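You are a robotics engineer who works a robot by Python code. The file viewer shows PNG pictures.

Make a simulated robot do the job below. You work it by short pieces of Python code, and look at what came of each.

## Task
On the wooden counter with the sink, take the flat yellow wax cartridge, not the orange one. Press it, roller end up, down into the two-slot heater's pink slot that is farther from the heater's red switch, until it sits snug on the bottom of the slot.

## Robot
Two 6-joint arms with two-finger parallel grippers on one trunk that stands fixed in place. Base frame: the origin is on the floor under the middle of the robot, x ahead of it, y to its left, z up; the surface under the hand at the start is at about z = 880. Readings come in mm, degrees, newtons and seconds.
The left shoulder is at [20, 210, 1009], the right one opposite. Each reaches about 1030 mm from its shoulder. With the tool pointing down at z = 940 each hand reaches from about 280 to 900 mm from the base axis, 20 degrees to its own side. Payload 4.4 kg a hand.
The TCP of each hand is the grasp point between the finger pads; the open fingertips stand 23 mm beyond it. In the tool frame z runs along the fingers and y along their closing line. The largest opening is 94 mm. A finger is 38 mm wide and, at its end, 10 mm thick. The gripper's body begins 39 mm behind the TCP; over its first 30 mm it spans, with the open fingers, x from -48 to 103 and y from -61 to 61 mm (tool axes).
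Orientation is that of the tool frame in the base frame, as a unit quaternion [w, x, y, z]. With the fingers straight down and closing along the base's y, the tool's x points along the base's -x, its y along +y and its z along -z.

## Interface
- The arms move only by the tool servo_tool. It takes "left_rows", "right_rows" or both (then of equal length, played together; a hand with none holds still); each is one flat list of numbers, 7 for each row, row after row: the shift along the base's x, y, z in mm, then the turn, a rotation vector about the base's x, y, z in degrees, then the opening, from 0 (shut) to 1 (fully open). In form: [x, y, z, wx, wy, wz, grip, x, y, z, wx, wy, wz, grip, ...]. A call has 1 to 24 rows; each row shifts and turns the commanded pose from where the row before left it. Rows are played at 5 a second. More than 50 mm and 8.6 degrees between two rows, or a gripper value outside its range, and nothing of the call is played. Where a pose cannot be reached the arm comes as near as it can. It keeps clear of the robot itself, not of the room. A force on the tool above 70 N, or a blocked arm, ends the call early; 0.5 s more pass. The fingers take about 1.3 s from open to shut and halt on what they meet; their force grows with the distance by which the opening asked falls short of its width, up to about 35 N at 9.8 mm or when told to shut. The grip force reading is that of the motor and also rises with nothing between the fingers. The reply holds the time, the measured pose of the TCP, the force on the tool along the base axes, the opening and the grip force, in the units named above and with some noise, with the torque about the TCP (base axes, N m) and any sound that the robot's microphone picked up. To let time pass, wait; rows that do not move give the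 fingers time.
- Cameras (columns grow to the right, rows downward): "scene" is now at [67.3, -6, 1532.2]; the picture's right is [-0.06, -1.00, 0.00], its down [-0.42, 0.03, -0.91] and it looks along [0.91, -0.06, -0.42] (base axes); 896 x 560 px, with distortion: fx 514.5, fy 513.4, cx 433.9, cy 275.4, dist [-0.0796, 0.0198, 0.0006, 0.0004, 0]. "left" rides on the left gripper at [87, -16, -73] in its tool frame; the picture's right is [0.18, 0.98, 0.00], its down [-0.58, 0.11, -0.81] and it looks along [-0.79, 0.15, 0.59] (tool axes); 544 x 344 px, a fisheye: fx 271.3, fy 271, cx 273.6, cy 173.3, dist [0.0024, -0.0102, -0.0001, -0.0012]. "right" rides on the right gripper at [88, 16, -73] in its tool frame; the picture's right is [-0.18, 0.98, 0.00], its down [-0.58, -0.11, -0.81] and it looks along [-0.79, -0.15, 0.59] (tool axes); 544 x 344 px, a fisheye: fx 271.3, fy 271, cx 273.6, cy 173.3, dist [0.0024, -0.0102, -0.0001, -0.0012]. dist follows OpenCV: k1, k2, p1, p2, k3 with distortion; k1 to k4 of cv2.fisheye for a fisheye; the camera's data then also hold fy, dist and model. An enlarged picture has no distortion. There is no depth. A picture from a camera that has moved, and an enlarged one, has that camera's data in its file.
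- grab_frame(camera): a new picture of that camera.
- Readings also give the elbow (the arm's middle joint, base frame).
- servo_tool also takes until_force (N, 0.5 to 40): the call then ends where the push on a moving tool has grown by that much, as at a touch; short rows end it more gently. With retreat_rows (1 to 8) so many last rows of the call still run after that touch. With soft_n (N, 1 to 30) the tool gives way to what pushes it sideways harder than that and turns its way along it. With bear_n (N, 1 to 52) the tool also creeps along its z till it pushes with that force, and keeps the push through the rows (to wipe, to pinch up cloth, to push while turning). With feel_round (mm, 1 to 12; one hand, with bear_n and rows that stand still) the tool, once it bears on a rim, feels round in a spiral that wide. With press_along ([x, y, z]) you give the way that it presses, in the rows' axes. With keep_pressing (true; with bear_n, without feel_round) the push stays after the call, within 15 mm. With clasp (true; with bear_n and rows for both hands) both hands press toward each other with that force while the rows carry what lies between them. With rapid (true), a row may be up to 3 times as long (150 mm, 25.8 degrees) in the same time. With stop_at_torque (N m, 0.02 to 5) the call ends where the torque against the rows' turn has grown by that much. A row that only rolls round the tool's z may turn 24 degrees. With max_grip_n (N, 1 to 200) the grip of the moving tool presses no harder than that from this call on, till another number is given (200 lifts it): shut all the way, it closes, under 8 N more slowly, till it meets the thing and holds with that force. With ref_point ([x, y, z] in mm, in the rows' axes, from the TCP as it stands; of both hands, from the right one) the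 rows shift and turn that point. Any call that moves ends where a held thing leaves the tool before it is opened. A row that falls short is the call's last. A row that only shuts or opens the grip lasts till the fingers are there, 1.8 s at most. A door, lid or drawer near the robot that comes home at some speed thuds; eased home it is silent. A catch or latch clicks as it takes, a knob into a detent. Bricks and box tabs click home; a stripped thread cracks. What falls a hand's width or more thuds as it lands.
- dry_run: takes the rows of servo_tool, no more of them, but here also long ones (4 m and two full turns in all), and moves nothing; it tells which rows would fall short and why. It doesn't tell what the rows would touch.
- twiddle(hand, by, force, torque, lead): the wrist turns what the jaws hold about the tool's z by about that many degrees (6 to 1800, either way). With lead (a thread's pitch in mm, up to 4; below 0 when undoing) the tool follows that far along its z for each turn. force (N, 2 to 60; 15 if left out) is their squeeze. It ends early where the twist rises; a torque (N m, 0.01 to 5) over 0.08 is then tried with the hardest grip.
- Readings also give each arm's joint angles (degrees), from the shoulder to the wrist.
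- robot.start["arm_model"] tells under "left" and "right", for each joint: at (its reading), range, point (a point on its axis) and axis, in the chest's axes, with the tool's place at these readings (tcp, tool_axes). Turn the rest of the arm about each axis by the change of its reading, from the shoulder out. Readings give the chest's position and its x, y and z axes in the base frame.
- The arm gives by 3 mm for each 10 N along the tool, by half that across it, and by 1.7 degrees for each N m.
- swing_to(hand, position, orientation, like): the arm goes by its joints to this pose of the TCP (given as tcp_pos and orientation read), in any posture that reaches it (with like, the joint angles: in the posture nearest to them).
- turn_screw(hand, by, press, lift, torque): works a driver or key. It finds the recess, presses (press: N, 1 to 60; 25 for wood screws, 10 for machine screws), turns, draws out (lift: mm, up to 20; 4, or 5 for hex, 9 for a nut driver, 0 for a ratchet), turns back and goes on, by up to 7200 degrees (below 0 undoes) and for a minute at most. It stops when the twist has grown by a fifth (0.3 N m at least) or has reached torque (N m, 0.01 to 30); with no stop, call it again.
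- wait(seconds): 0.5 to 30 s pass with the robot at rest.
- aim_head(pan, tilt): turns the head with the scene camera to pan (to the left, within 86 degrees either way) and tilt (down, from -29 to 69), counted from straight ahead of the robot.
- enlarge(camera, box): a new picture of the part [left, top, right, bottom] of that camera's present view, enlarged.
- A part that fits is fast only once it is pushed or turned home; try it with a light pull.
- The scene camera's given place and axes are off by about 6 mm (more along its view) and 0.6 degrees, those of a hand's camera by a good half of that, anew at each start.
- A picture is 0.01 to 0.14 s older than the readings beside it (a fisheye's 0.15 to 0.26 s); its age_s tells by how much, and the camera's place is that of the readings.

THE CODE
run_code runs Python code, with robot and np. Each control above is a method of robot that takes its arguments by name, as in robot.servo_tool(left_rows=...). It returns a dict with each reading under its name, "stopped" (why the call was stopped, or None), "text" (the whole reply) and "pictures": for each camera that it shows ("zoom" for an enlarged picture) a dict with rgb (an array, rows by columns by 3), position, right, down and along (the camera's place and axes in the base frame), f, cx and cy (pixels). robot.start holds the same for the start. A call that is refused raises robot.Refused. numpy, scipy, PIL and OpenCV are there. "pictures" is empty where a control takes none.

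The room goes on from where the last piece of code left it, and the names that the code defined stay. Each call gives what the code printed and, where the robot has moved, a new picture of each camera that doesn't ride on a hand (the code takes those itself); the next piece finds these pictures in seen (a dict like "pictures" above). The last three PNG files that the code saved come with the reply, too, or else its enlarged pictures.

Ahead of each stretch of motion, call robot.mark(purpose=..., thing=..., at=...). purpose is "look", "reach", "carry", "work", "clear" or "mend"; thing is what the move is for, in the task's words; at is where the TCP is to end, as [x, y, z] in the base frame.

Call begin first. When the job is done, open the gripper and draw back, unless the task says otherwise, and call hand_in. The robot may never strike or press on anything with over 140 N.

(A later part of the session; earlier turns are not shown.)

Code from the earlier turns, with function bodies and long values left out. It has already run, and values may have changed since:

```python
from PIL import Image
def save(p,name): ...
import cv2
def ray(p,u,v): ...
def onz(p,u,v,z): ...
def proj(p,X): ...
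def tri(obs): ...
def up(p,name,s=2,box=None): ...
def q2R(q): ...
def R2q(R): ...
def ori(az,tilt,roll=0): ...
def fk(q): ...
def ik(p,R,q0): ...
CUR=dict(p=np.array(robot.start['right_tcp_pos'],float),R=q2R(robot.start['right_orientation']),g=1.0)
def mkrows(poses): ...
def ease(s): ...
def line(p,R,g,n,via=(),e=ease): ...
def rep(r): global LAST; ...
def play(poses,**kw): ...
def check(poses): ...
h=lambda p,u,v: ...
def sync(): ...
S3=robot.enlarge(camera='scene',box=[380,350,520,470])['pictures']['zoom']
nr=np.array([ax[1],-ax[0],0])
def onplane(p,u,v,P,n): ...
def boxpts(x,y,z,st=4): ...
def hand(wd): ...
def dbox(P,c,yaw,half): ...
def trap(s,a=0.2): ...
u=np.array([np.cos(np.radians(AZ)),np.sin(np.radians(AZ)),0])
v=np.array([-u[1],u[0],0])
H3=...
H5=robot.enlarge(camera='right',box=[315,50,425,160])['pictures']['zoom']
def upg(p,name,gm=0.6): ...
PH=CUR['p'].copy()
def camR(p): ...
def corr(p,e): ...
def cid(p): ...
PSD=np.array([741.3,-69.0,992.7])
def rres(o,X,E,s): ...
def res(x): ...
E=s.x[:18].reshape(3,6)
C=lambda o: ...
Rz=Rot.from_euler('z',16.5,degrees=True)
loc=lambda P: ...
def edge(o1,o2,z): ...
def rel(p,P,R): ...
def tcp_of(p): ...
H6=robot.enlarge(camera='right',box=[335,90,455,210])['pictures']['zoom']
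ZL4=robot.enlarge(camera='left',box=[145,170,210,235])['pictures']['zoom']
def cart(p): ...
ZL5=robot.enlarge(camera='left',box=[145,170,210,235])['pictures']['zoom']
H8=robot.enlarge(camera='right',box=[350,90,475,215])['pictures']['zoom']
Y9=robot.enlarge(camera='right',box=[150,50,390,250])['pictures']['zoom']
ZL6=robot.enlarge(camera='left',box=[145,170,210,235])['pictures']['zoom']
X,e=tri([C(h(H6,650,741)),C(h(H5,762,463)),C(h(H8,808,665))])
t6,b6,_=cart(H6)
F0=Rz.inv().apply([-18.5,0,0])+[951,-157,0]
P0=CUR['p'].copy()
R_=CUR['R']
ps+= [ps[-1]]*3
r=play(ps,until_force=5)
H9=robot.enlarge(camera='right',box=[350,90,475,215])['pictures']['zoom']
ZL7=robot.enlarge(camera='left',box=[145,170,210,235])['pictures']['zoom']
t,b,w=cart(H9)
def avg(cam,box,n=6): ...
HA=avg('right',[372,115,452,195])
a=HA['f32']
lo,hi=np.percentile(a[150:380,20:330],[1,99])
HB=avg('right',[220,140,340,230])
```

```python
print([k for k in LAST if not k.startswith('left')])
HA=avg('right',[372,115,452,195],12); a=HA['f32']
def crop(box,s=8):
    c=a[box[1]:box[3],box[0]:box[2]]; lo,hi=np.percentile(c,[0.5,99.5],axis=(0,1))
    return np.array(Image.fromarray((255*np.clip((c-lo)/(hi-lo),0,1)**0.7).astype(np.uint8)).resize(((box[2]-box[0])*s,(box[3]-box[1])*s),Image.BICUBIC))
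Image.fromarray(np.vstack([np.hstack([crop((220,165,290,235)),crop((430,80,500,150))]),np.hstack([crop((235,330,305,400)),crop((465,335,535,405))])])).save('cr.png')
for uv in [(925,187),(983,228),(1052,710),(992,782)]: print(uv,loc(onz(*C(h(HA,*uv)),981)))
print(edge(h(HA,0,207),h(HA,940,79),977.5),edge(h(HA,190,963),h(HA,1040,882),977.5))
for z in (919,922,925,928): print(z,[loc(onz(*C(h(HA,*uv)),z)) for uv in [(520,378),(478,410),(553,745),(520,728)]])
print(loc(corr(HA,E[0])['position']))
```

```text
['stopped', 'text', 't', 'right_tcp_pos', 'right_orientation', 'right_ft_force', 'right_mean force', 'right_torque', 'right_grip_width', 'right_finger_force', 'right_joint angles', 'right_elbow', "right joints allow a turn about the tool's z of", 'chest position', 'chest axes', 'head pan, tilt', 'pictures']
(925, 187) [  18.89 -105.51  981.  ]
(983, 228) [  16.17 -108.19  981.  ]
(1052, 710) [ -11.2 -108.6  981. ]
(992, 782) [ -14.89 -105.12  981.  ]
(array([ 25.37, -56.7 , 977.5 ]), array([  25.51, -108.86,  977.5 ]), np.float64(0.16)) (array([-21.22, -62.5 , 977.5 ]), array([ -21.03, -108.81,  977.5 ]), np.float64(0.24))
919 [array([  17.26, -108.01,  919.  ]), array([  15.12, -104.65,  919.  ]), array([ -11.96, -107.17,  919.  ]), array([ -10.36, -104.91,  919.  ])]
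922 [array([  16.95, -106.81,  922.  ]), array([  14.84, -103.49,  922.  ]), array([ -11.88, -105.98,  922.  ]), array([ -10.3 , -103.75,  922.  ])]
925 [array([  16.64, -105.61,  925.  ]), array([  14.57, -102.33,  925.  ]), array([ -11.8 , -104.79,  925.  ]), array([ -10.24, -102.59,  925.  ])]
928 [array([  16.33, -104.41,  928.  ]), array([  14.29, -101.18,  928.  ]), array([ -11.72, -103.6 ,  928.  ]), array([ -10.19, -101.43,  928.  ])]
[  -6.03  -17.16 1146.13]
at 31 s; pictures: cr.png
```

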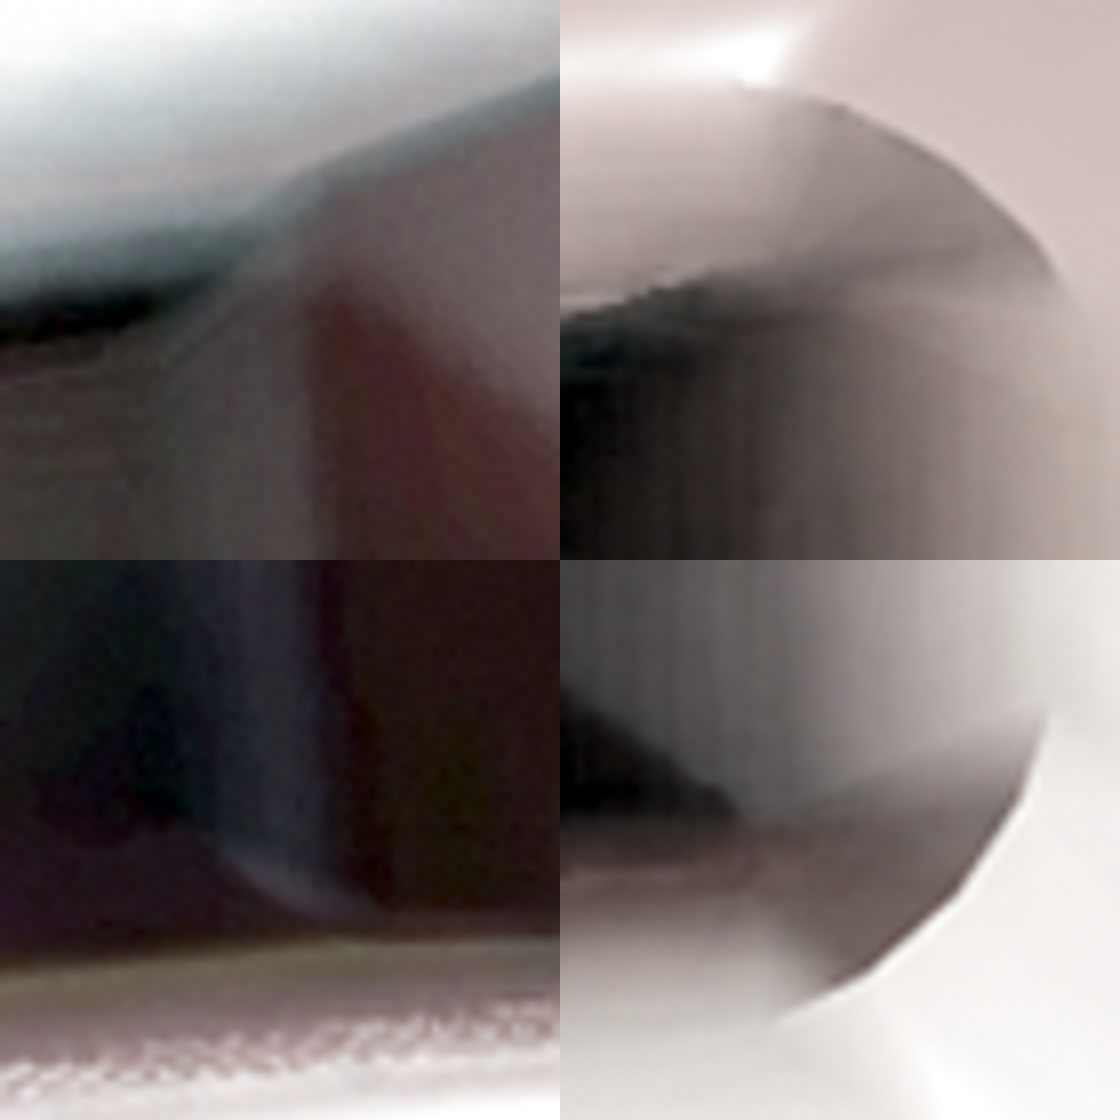

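```python
P0=CUR['p'].copy(); R_=CUR['R']
robot.mark(purpose='work',thing='yellow wax cartridge: lift clear and press home again',at=[954.5,-154.7,1029])
r=play(line(P0+[0,0,57],R_,0,6)); sync()
Ht=robot.enlarge(camera='right',box=[335,90,455,210])['pictures']['zoom']; t,b,w=cart(Ht); print(loc(t),loc(b))
P0=CUR['p'].copy(); R_=CUR['R']
dz=np.cumsum([3]+[5]*9+[4,3,2,2,1.5,1.5,1.5,1.5,1.5])
r=play([(P0+[0,0,-d],R_,0.) for d in dz],until_force=4); sync()
print([ (k,r[k]) for k in r if 'sound' in k or 'mean' in k],r['text'][-250:])
H10=robot.enlarge(camera='right',box=[350,90,475,215])['pictures']['zoom']
ZL8=robot.enlarge(camera='left',box=[145,170,210,235])['pictures']['zoom']; up(ZL8,'zl8.png')
t,b,w=cart(H10); print(loc(t),loc(b))
```

```text
t 32.5 stopped None p [954.4, -155.5, 1091.1] cmd [ 954.8 -154.7 1089. ] rot err [0. 0. 0.] F [0.0, 0.9, -1.4] T [-0.01, -0.01, -0.01] w 49.6 gf 34.7 q [-12.0, 60.4, 0.0, 54.3, -76.6, 35.4, -106.8]
[   2.53    2.45 1113.15] [  2.49   2.54 987.15]
t 36.7 stopped stopped in row 18 (right hand): the force on the tool changed by as much as was asked; the commanded pose now lies on the row's line, as far along as the tool got p [954.6, -155.4, 1029.4] cmd [ 954.4 -155.5 1024.6] rot err [0. 0. 0.] F [0.6, -0.8, -0.2] T [-0.03, -0.02, -0.02] w 49.6 gf 34.7 q [-9.6, 62.1, 0.0, 59.7, -87.8, 32.4, -94.7]
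[]  axes: [[1.0, 0.0, 0.0], [0.0, 1.0, 0.0], [0.0, 0.0, 1.0]]
head pan, tilt: [-3.5, 24.7]
stopped in row 18 (right hand): the force on the tool changed by as much as was asked; the commanded pose now lies on the row's line, as far along as the tool got
[   3.1     2.11 1052.86] [  3.1    2.25 926.86]
at 37 s; pictures: scene, zl8.png
```

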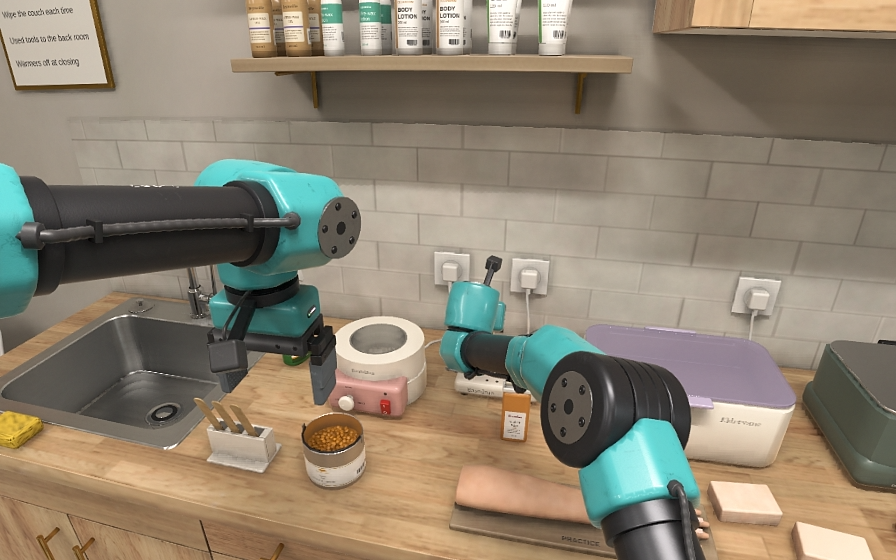

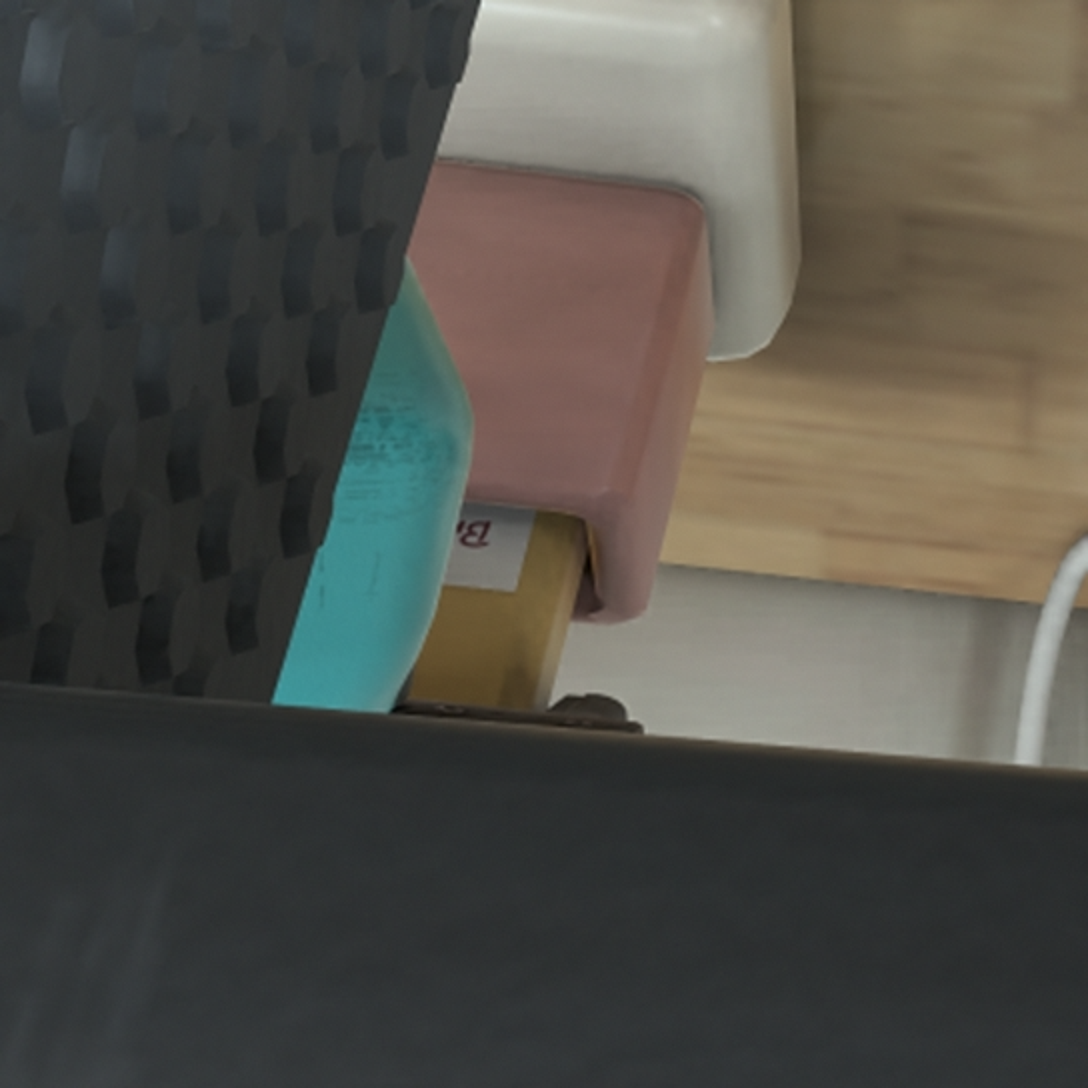

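```python
def label_shift(ref,p):
    T=cv2.cvtColor(ref['rgb'],cv2.COLOR_RGB2LAB)[275:310,240:272,2].astype(np.float32)
    I=cv2.cvtColor(p['rgb'],cv2.COLOR_RGB2LAB)[250:340,225:290,2].astype(np.float32)
    m=cv2.matchTemplate(cv2.resize(I,None,fx=4,fy=4),cv2.resize(T,None,fx=4,fy=4),cv2.TM_CCOEFF_NORMED); _,sc,_,l=cv2.minMaxLoc(m)
    return round((l[0]/4-15)*0.34,2),round((l[1]/4-25)*0.39,2),round(sc,2)
def look():
    Hh=robot.enlarge(camera='right',box=[350,90,475,215])['pictures']['zoom']
    Z=robot.enlarge(camera='left',box=[145,170,210,235])['pictures']['zoom']
    t,b,w=cart(Hh); print('mean F',LAST.get('right_mean force'),'top',loc(t),'foot',loc(b),'label (side, up mm)',label_shift(ZL8,Z),[(k,LAST[k]) for k in LAST if 'sound' in k or 'heard' in k],LAST['text'].split('\n')[-1])
    return Hh,Z
for p in (ZL5,ZL6,ZL7): print(label_shift(ZL8,p))
PB=CUR['p'].copy(); RB=CUR['R']
robot.mark(purpose='work',thing='yellow wax cartridge: press home in the slot',at=[954.5,-155,1029])
r=play([(PB+[0,0,-d],RB,0.) for d in (1.2,2.6,4,4,4,4)])
H11,ZL9=look(); up(ZL9,'zl9.png')
```

```text
(0.17, -0.1, 1.0)
(-0.26, -0.68, 1.0)
(-0.94, 4.09, 1.0)
t 37.9 stopped None p [954.3, -155.4, 1029.4] cmd [ 954.6 -155.4 1025.4] rot err [ 0.1  -0.01  0.05] F [1.1, -0.1, 7.5] T [0.0, 0.01, 0.0] w 49.6 gf 35.0 q [-9.5, 62.0, 0.0, 59.9, -88.3, 32.3, -94.2]
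mean F [1.09, -0.22, 7.8] top [   2.32    2.6  1051.45] foot [  2.64   2.54 925.45] label (side, up mm) (0.0, -0.29, 1.0) [] head pan, tilt: [-3.5, 24.7]
at 38 s; pictures: scene, zl9.png
```

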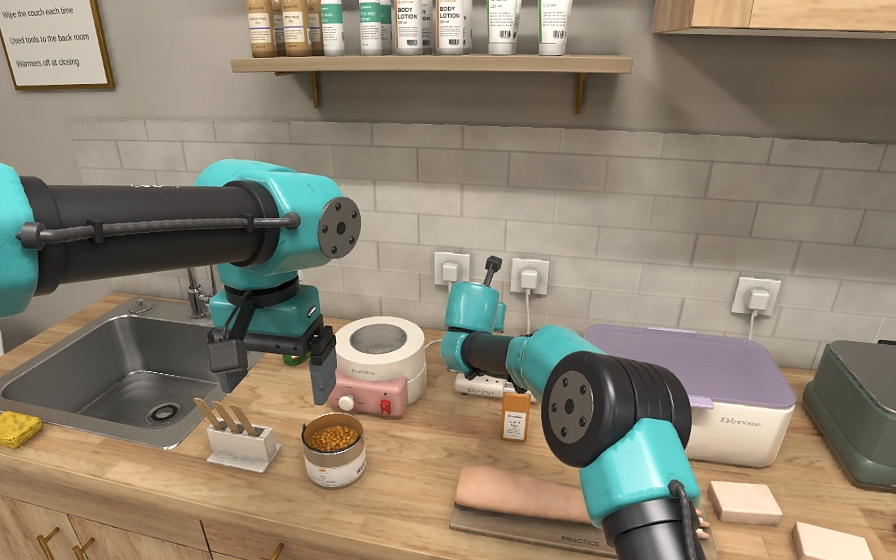

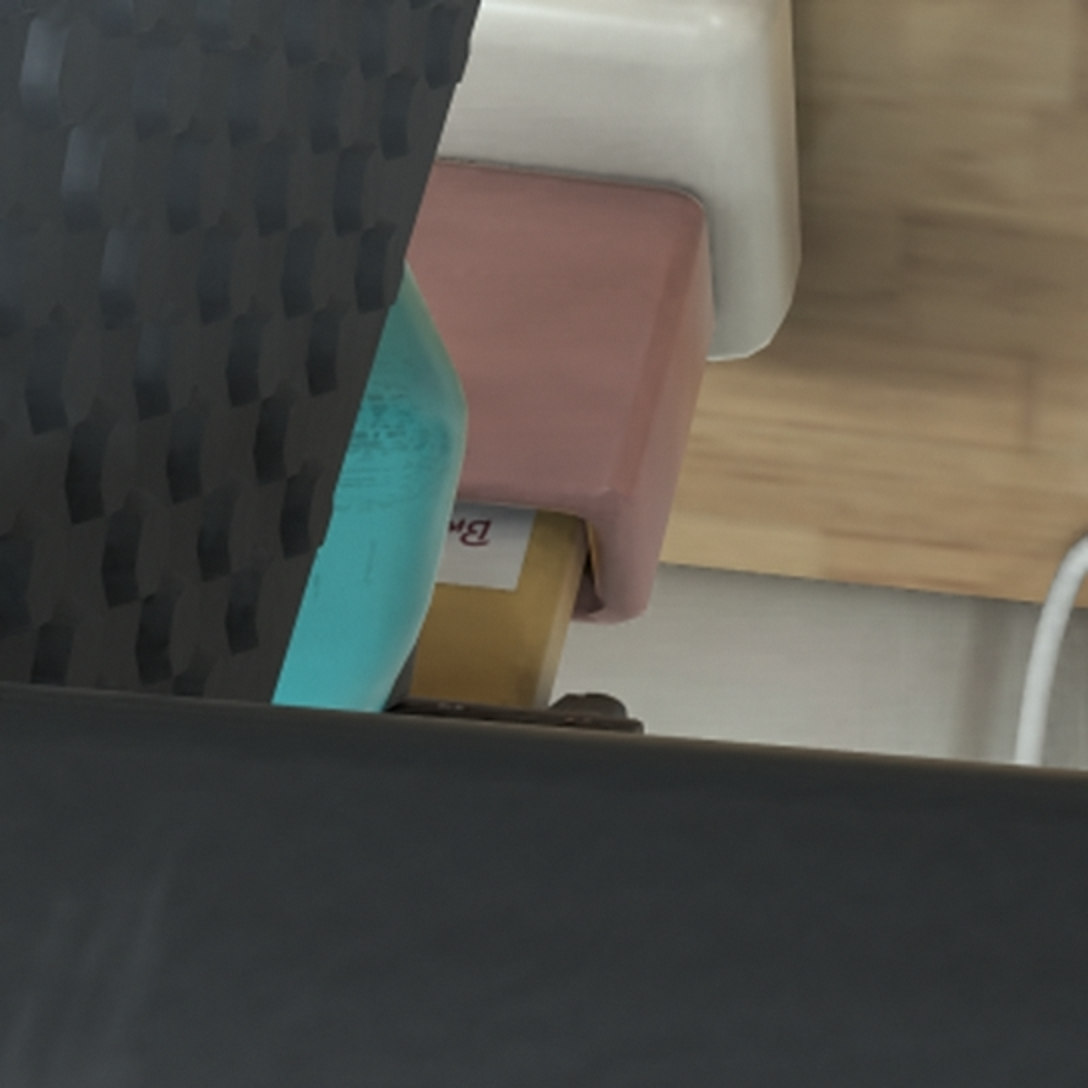

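```python
r=play([(PB+[0,0,-d]+u*(d-4)*0.18,RB,0.) for d in (6,8,10,12,13.5,13.5,13.5,13.5,13.5)])
H12,ZL10=look(); up(ZL10,'zl10.png')
Y10=robot.enlarge(camera='right',box=[150,50,390,250])['pictures']['zoom']
Image.fromarray(np.hstack([Y9['rgb'],Y10['rgb']])).save('y910.png')
```

```text
t 39.8 stopped None p [954.3, -155.6, 1029.3] cmd [ 956.24 -155.89 1015.9 ] rot err [ 0.03 -0.16  0.15] F [-1.0, 2.0, 24.9] T [0.03, 0.24, -0.03] w 49.6 gf 34.2 q [-9.5, 62.1, 0.0, 59.9, -88.4, 32.2, -94.1]
mean F [-0.65, 1.86, 23.7] top [   2.36    2.39 1051.38] foot [  2.76   2.46 925.38] label (side, up mm) (0.17, -0.49, 1.0) [] head pan, tilt: [-3.5, 24.7]
at 40 s; pictures: scene, zl10.png, y910.png
```

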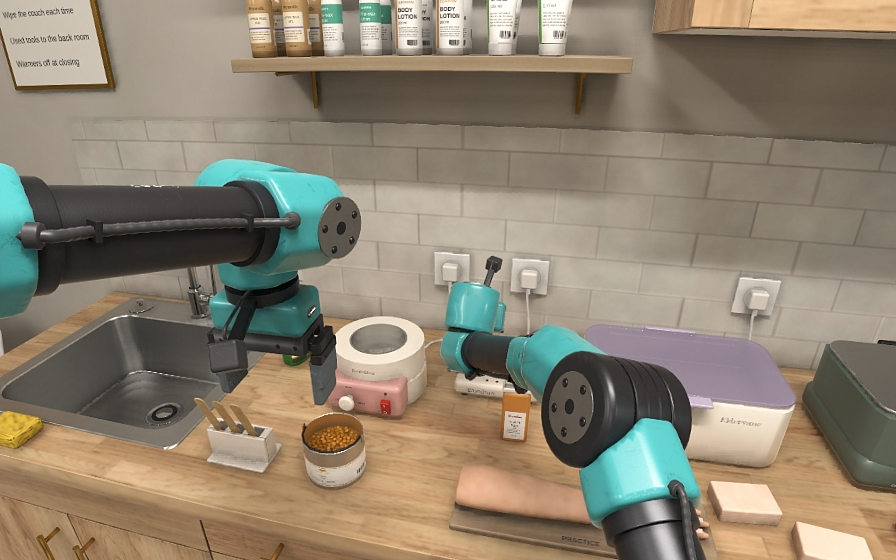

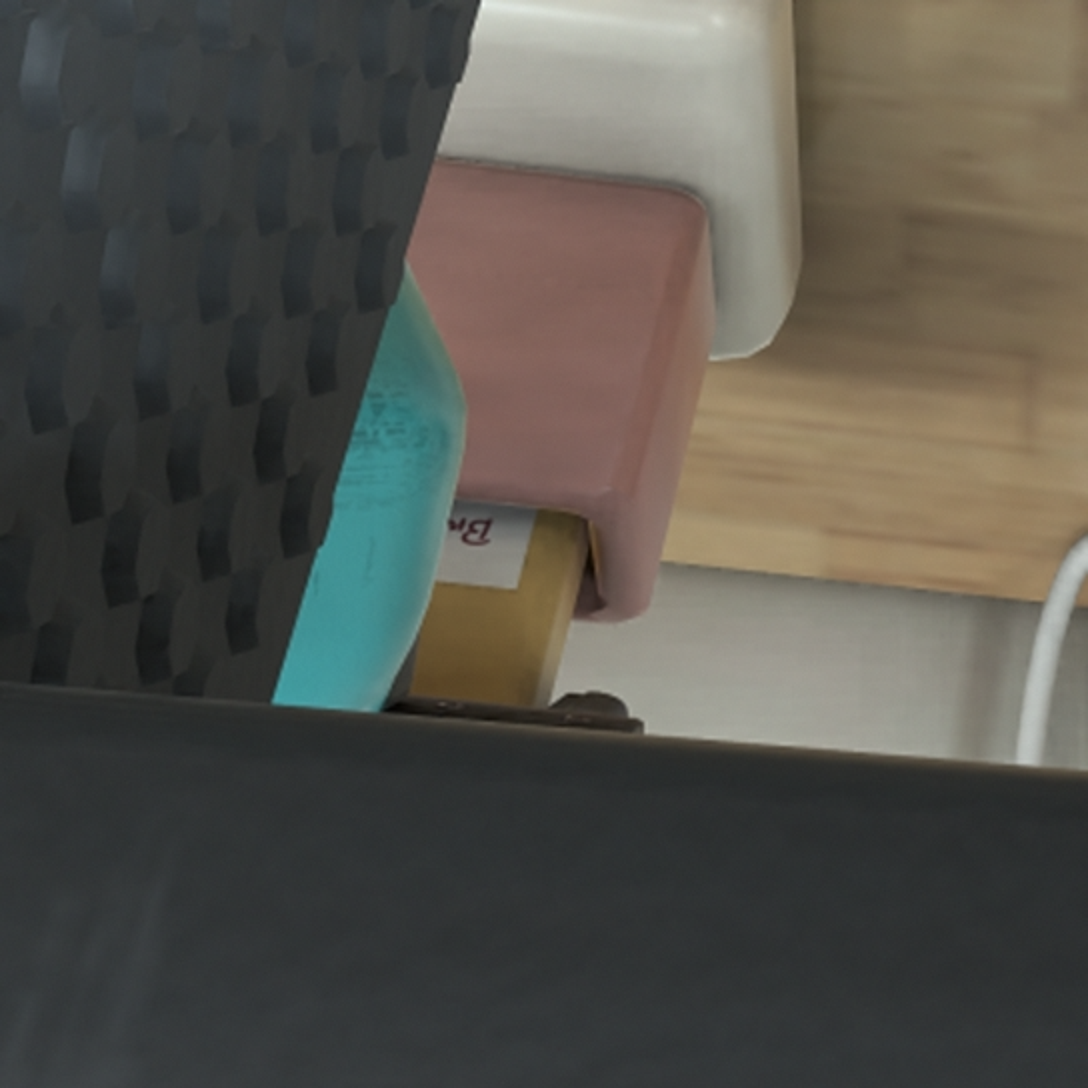

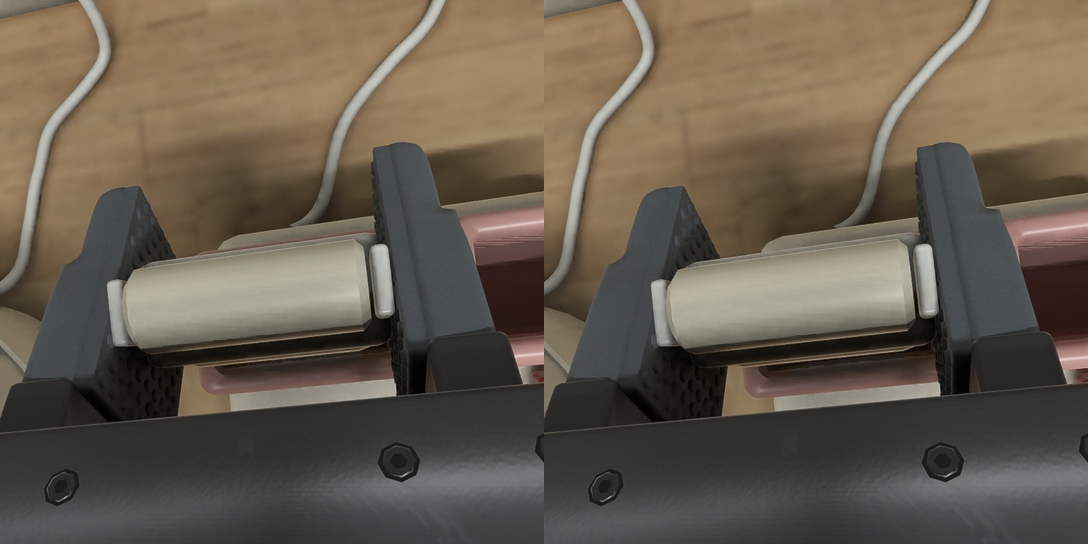

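```python
r=play([(PB+[0,0,-d]+u*(d-4)*0.17+v*(d-13.5)*0.06,RB,0.) for d in (15.5,18,20.5,22.5,22.5,22.5,22.5)])
H13,ZL11=look(); up(ZL11,'zl11.png')
```

```text
t 41.3 stopped None p [955.0, -155.8, 1028.9] cmd [ 957.77 -155.78 1006.9 ] rot err [-0.43 -0.87 -0.17] F [-1.4, -0.7, 40.2] T [-0.17, 0.09, -0.02] w 49.6 gf 34.4 q [-9.3, 62.2, 0.0, 60.1, -90.4, 32.1, -92.5]
mean F [-1.4, 0.28, 40.11] top [   3.09    3.6  1052.25] foot [  5.23   3.27 926.27] label (side, up mm) (0.09, -0.49, 1.0) [] head pan, tilt: [-3.5, 24.7]
at 41 s; pictures: scene, zl11.png
```

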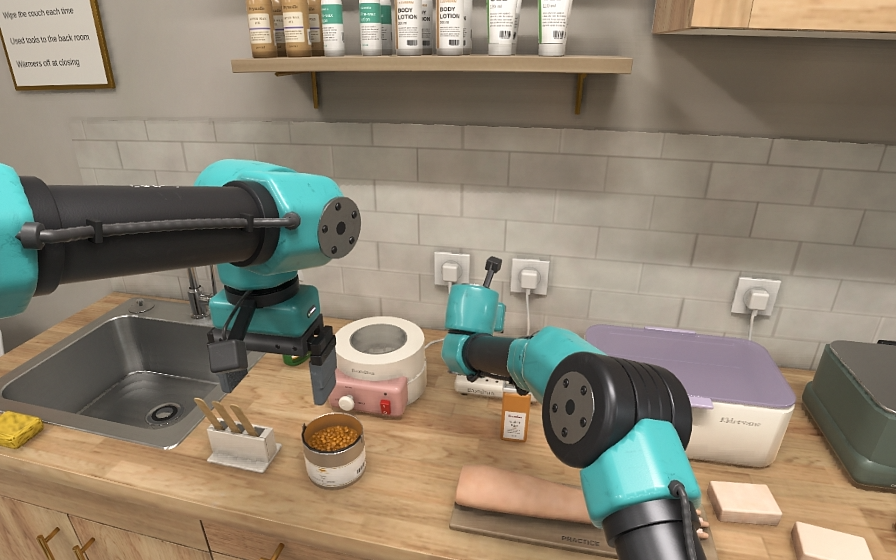

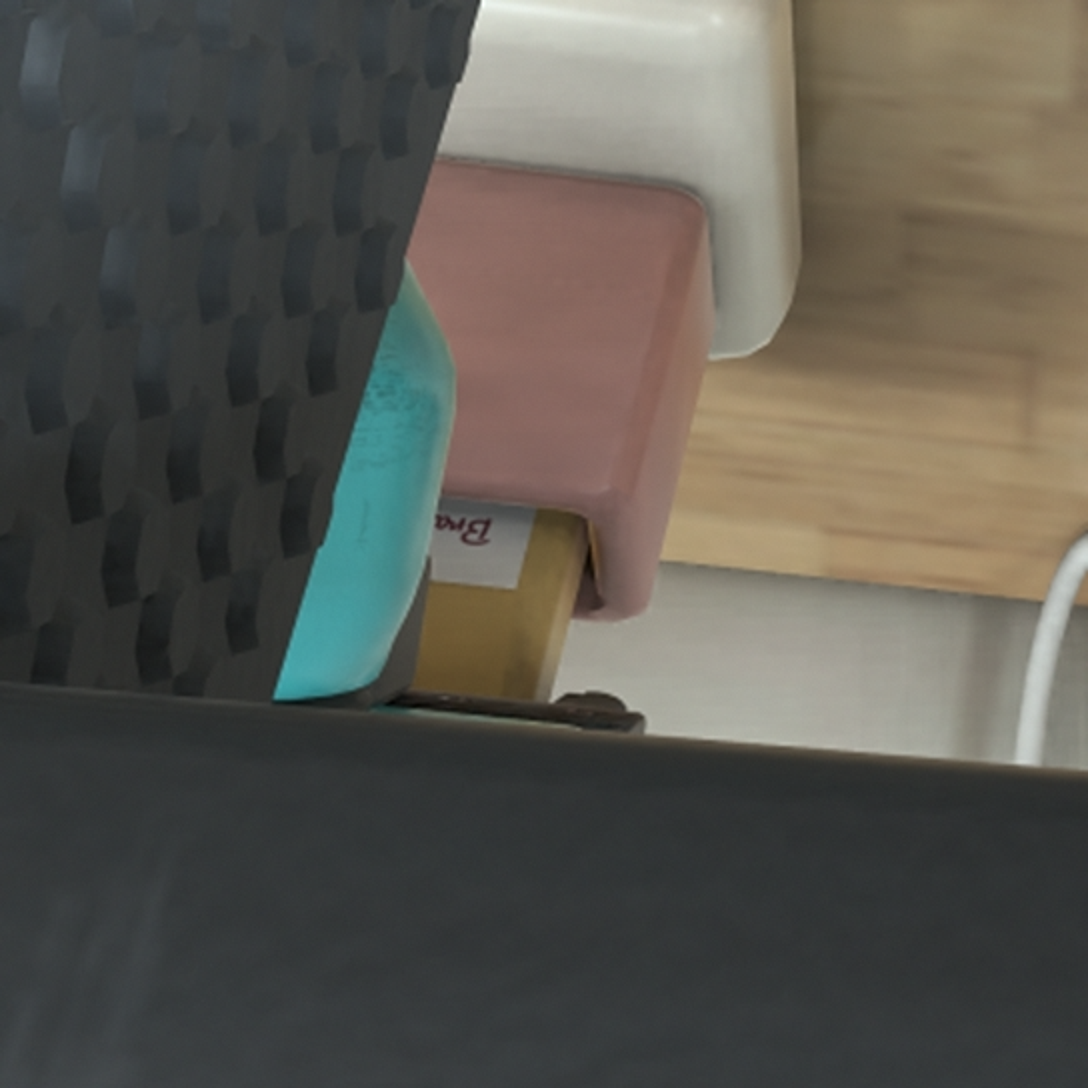

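```python
r=play([(PB+[0,0,-d]+u*max(0,d-4)*0.17+v*max(0,d-13.5)*0.06,RB,0.) for d in (19,14,9,4.5,1.5,0.5,0.5,0.5,0.5,0.5)])
H14,ZL12=look()
```

```text
t 43.4 stopped None p [954.6, -155.0, 1029.2] cmd [ 954.6 -155.4 1028.9] rot err [-0.05  0.01  0.1 ] F [0.0, 0.1, -0.3] T [-0.1, -0.03, 0.01] w 49.6 gf 35.4 q [-9.6, 62.1, 0.0, 59.7, -87.9, 32.5, -94.7]
mean F [0.23, -0.47, 0.81] top [   0.73    2.65 1050.91] foot [  0.98   2.29 924.91] label (side, up mm) (0.26, -0.1, 1.0) [] head pan, tilt: [-3.5, 24.7]
at 43 s; pictures: scene, 123_zoom.png, 124_zoom.png
```

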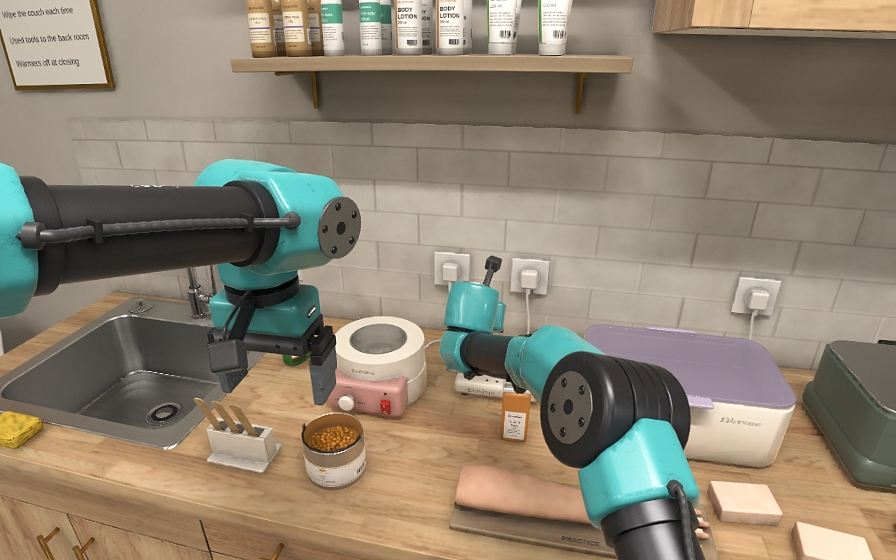

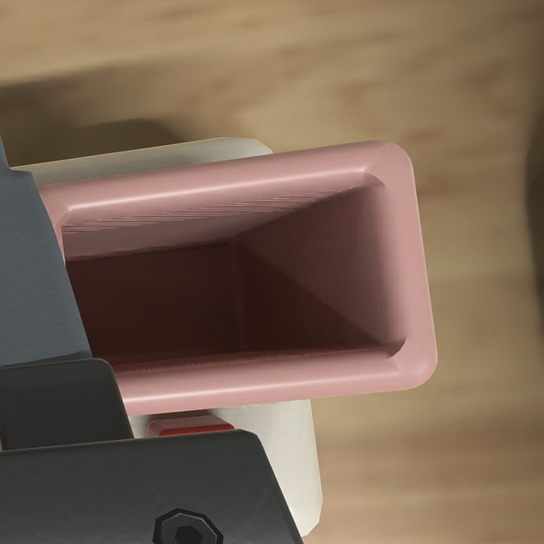

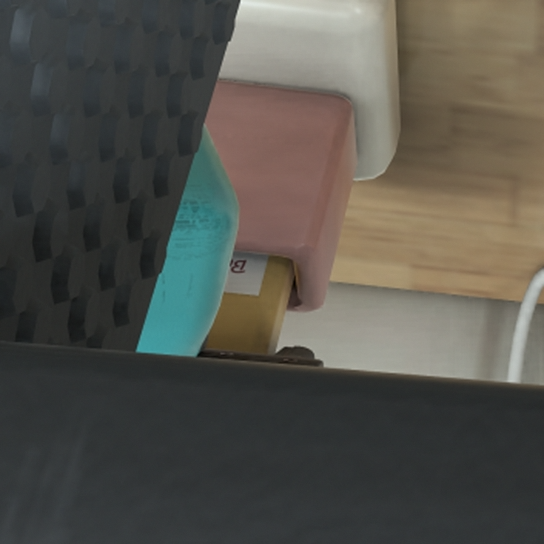

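```python
robot.mark(purpose='work',thing='yellow wax cartridge: light pull to check the fit',at=[954.5,-155,1030])
r=play([(PB+[0,0,-d],RB,0.) for d in (0,-0.5,-1.0,-1.5)+(-1.5,)*6])
H15,ZL13=look()
Image.fromarray(np.hstack([ZL12['rgb'],ZL13['rgb']])).save('cmp.png')
```

```text
t 45.5 stopped None p [954.8, -154.8, 1030.0] cmd [ 954.6 -155.4 1030.9] rot err [-0.05  0.01  0.1 ] F [0.2, -0.2, -0.8] T [-0.01, 0.04, -0.02] w 49.6 gf 34.6 q [-9.6, 62.1, 0.0, 59.5, -87.4, 32.4, -95.1]
mean F [-0.12, 0.01, -1.2] top [   2.67    3.13 1053.24] foot [  2.71   3.12 927.24] label (side, up mm) (-0.6, 1.76, 1.0) [] head pan, tilt: [-3.5, 24.7]
at 46 s; pictures: scene, cmp.png
```

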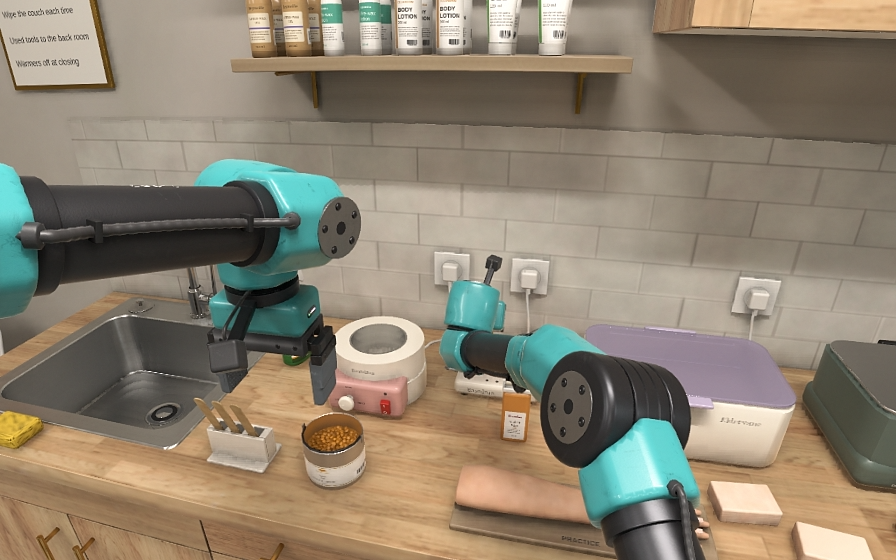

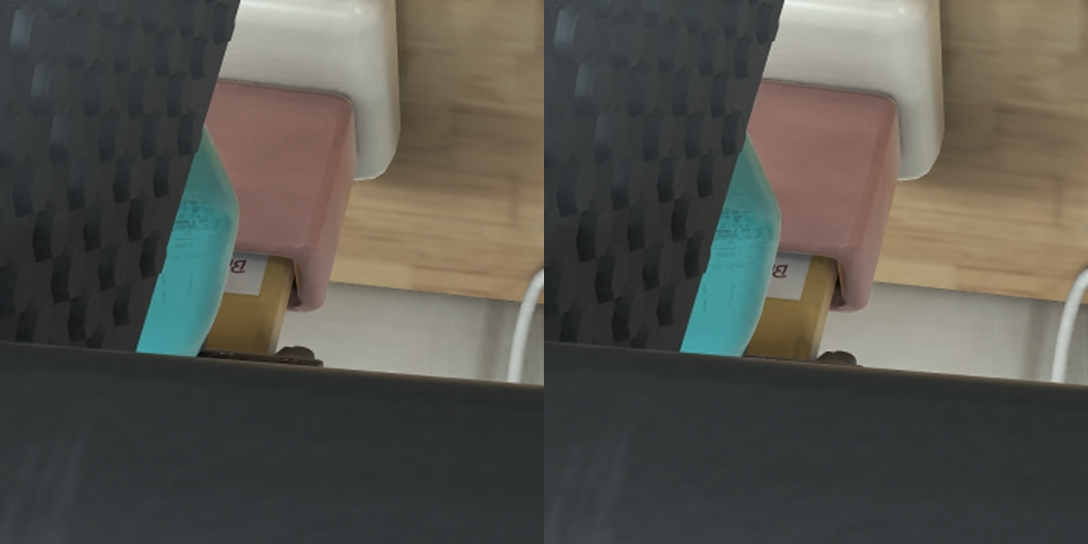

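```python
HB2=avg('right',[220,140,340,230],8)
HB3=avg('right',[280,155,345,220],10); upg(HB3,'hb3.png',0.45)
HB4=avg('right',[205,155,270,220],10); upg(HB4,'hb4.png',0.45)
t,b,w=cart(HB); print(loc(t),loc(b),loc(corr(HB,E[0])['position']))
print('foot front edge',edge(h(HB,115,603),h(HB,830,532),b[2]+3))
print('cap front edge',edge(h(HB,20,602),h(HB,900,510),t[2]-17))
print('cap back edge',edge(h(HB,0,119),h(HB,850,3),t[2]-14))
print('outer front',edge(h(HB,200,742),h(HB,985,670),977.5))
print('outer left',loc(onz(*C(h(HB,127,620)),977.5)))
print('floor junction',edge(h(HB,860,535),h(HB,950,527),927))
Y11=robot.enlarge(camera='right',box=[150,50,390,250])['pictures']['zoom']
Image.fromarray(np.hstack([HB['rgb'],HB2['rgb']])).save('cmp.png')
```

```text
[   2.4     2.37 1056.2 ] [  2.18   2.23 930.21] [  -6.03  -17.16 1146.13]
foot front edge (array([-11.89,  51.45, 933.21]), array([-11.99, -14.48, 933.21]), np.float64(-0.09))
cap front edge (array([  -8.48,   21.88, 1039.2 ]), array([  -8.37,  -18.96, 1039.2 ]), np.float64(0.16))
cap back edge (array([  13.6 ,   19.45, 1042.2 ]), array([  13.7 ,  -19.15, 1042.2 ]), np.float64(0.14))
outer front (array([-21.37,  31.84, 977.5 ]), array([-21.34, -24.59, 977.5 ]), np.float64(0.03))
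outer left [-12.   36.4 977.5]
floor junction (array([-12.71, -17.05, 927.  ]), array([-12.8 , -25.12, 927.  ]), np.float64(-0.66))
at 46 s; pictures: hb3.png, hb4.png, cmp.png
```

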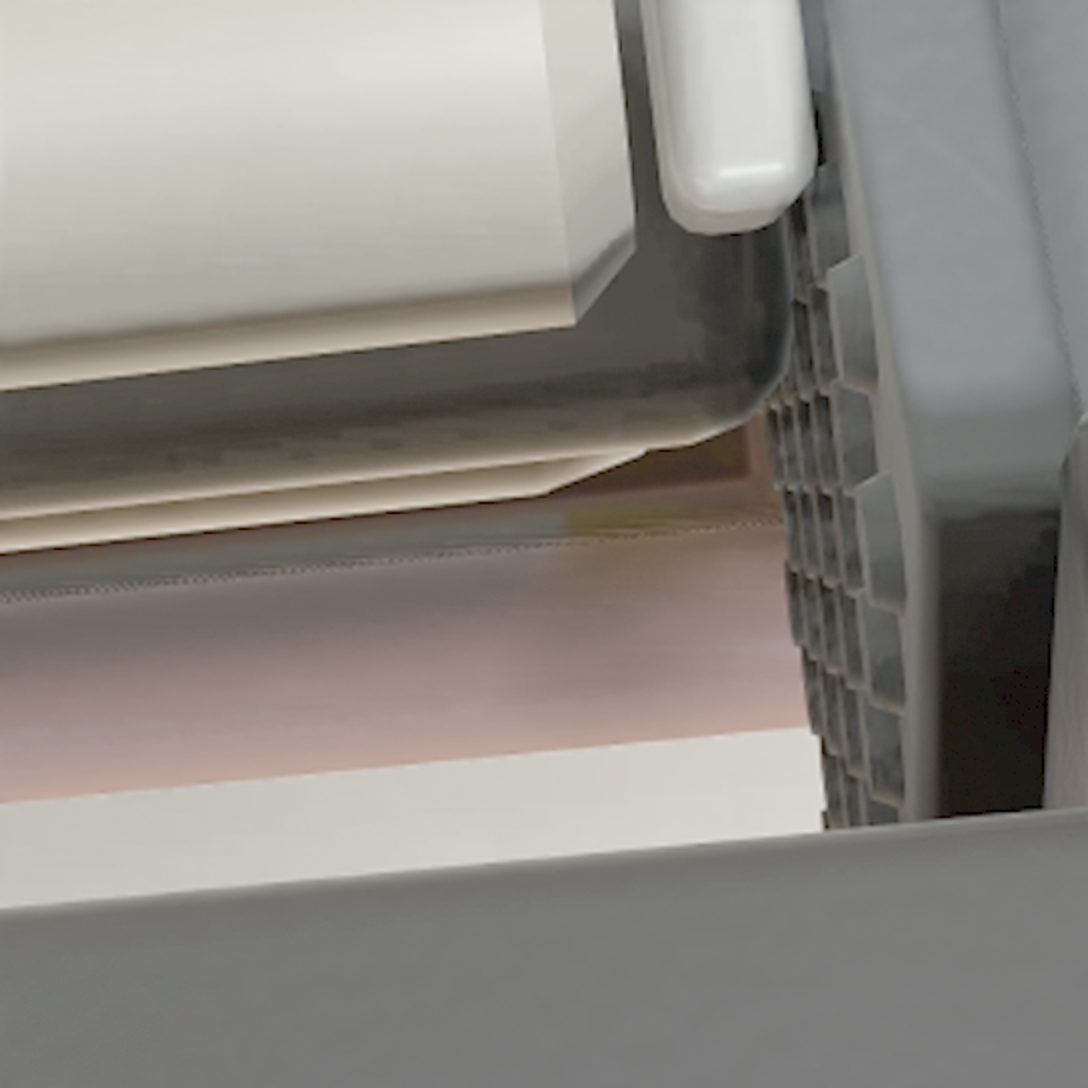

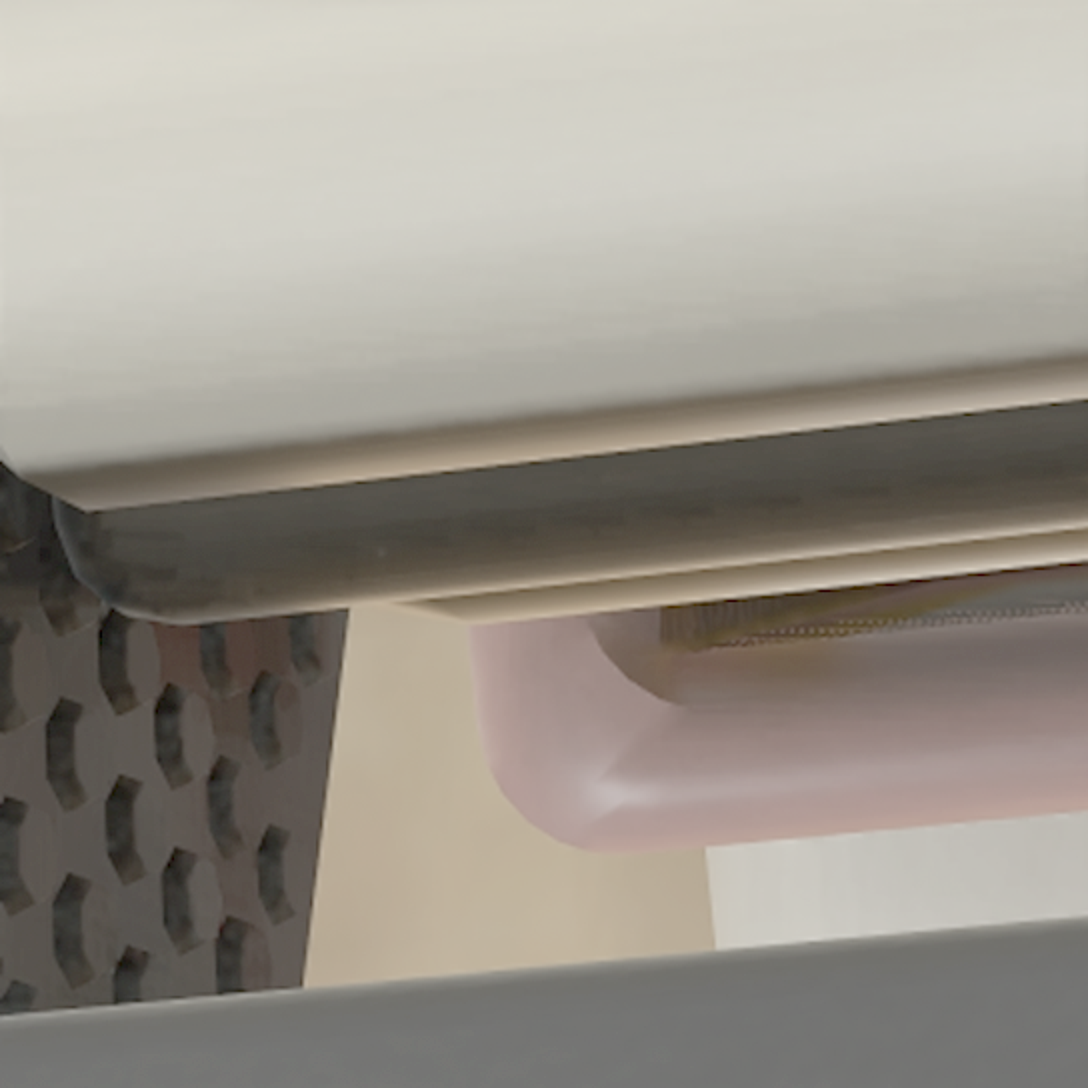

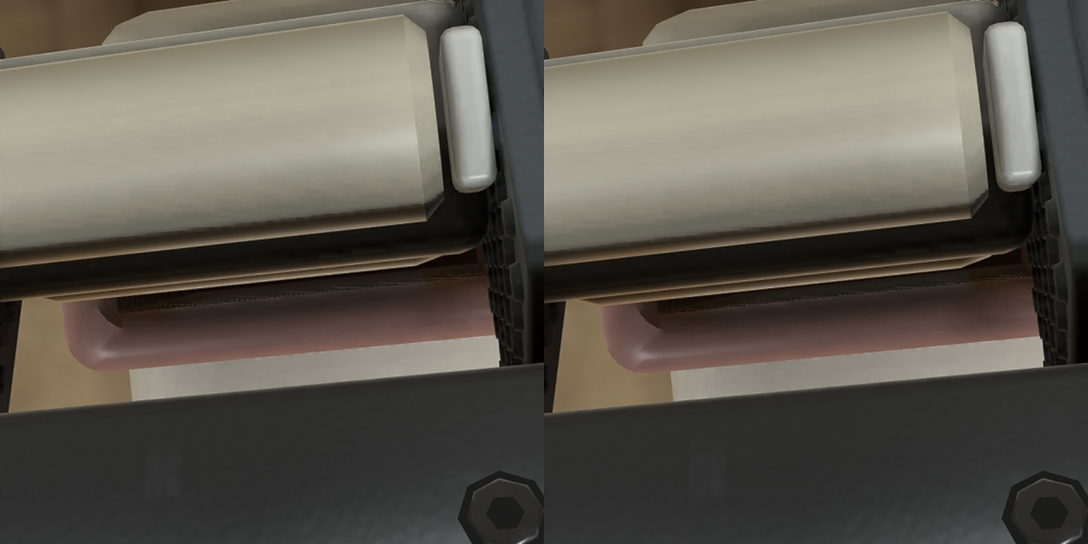

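```python
for dz in (1,2.4,4):
    f=[loc(onz(*C(o),PH[2]+dz)) for o in (h(H3,149,578),h(H3,909,454))]; print(dz,(f[0]+f[1])/2,np.linalg.norm(f[0]-f[1]))
print('model then',loc(cart(H3)[0]))
t,b,w=cart(HB4); print('now',loc(t),loc(b),np.degrees(np.arctan2(w[1],w[0]))-90+16.5)
print('outer left',loc(onz(*C(h(HB4,471,660)),977.5)),'inner left',loc(onz(*C(h(HB4,661,630)),977.5)))
print('outer front',edge(h(HB4,620,851),h(HB3,800,727),977.5))
print('floor right front corner',loc(onz(*C(h(HB3,750,477)),926)))
print('twin right',loc(onz(*C((H15,425,260)),977.5)),'twin back',loc(onz(*C((H15,300,150)),977.5)))
```

```text
1 [ -37.53    0.45 1102.1 ] 51.613890635150106
2.4 [ -38.01    0.2  1103.5 ] 50.964826086732785
4 [ -38.55   -0.08 1105.1 ] 50.22303803139873
model then [ -67.38    0.55 1123.5 ]
now [   2.67    3.13 1053.24] [  2.71   3.12 927.24] 0.2957756153812454
outer left [-12.4   37.24 977.5 ] inner left [-11.92  28.88 977.5 ]
outer front (array([-20.98,  31.6 , 977.5 ]), array([-20.84, -23.72, 977.5 ]), np.float64(0.14))
floor right front corner [-12.21 -24.8  926.  ]
twin right [   3.26 -115.07  977.5 ] twin back [ 26.52 -96.43 977.5 ]
at 46 s; pictures: none, as the robot has not moved
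```

```python
robot.mark(purpose='work',thing='yellow wax cartridge: lift clear and press home again',at=[954.2,-155.9,1029])
PB2=PB-0.3*u-0.7*v
ps=line(PB2+[0,0,60],RB,0,6); ps+=[ps[-1]]*3
r=play(ps); print('hanging',r.get('right_mean force'))
hs=[57,50,41,32,23,15,8,4,1.5,0,-1.5,-3,-4.5,-6,-6.5,-6.5,-6.5,-6.5,-6.5]
r=play([(PB2+[0,0,d]+u*max(0,-d)*0.12,RB,0.) for d in hs])
H16,ZL14=look(); up(ZL14,'zl14.png')
```

```text
t 47.4 stopped None p [953.4, -155.3, 1088.5] cmd [ 954.11 -155.99 1089.4 ] rot err [-0.05  0.01  0.1 ] F [0.5, 0.5, -1.3] T [-0.01, 0.0, 0.01] w 49.6 gf 34.9 q [-11.9, 60.4, 0.0, 54.5, -76.8, 35.4, -106.5]
hanging [0.0, -0.03, -1.18]
t 51.3 stopped None p [953.2, -155.3, 1029.6] cmd [ 954.86 -156.21 1022.9 ] rot err [-0.12 -0.14 -0.06] F [-0.9, 0.4, 10.4] T [-0.05, 0.05, -0.03] w 49.6 gf 34.9 q [-9.4, 61.9, 0.0, 60.1, -88.5, 32.2, -94.0]
mean F [-1.46, 1.18, 11.15] top [   2.09    2.87 1051.13] foot [  2.38   2.69 925.13] label (side, up mm) (-1.02, -0.68, 1.0) [] head pan, tilt: [-3.5, 24.7]
at 51 s; pictures: scene, zl14.png
```

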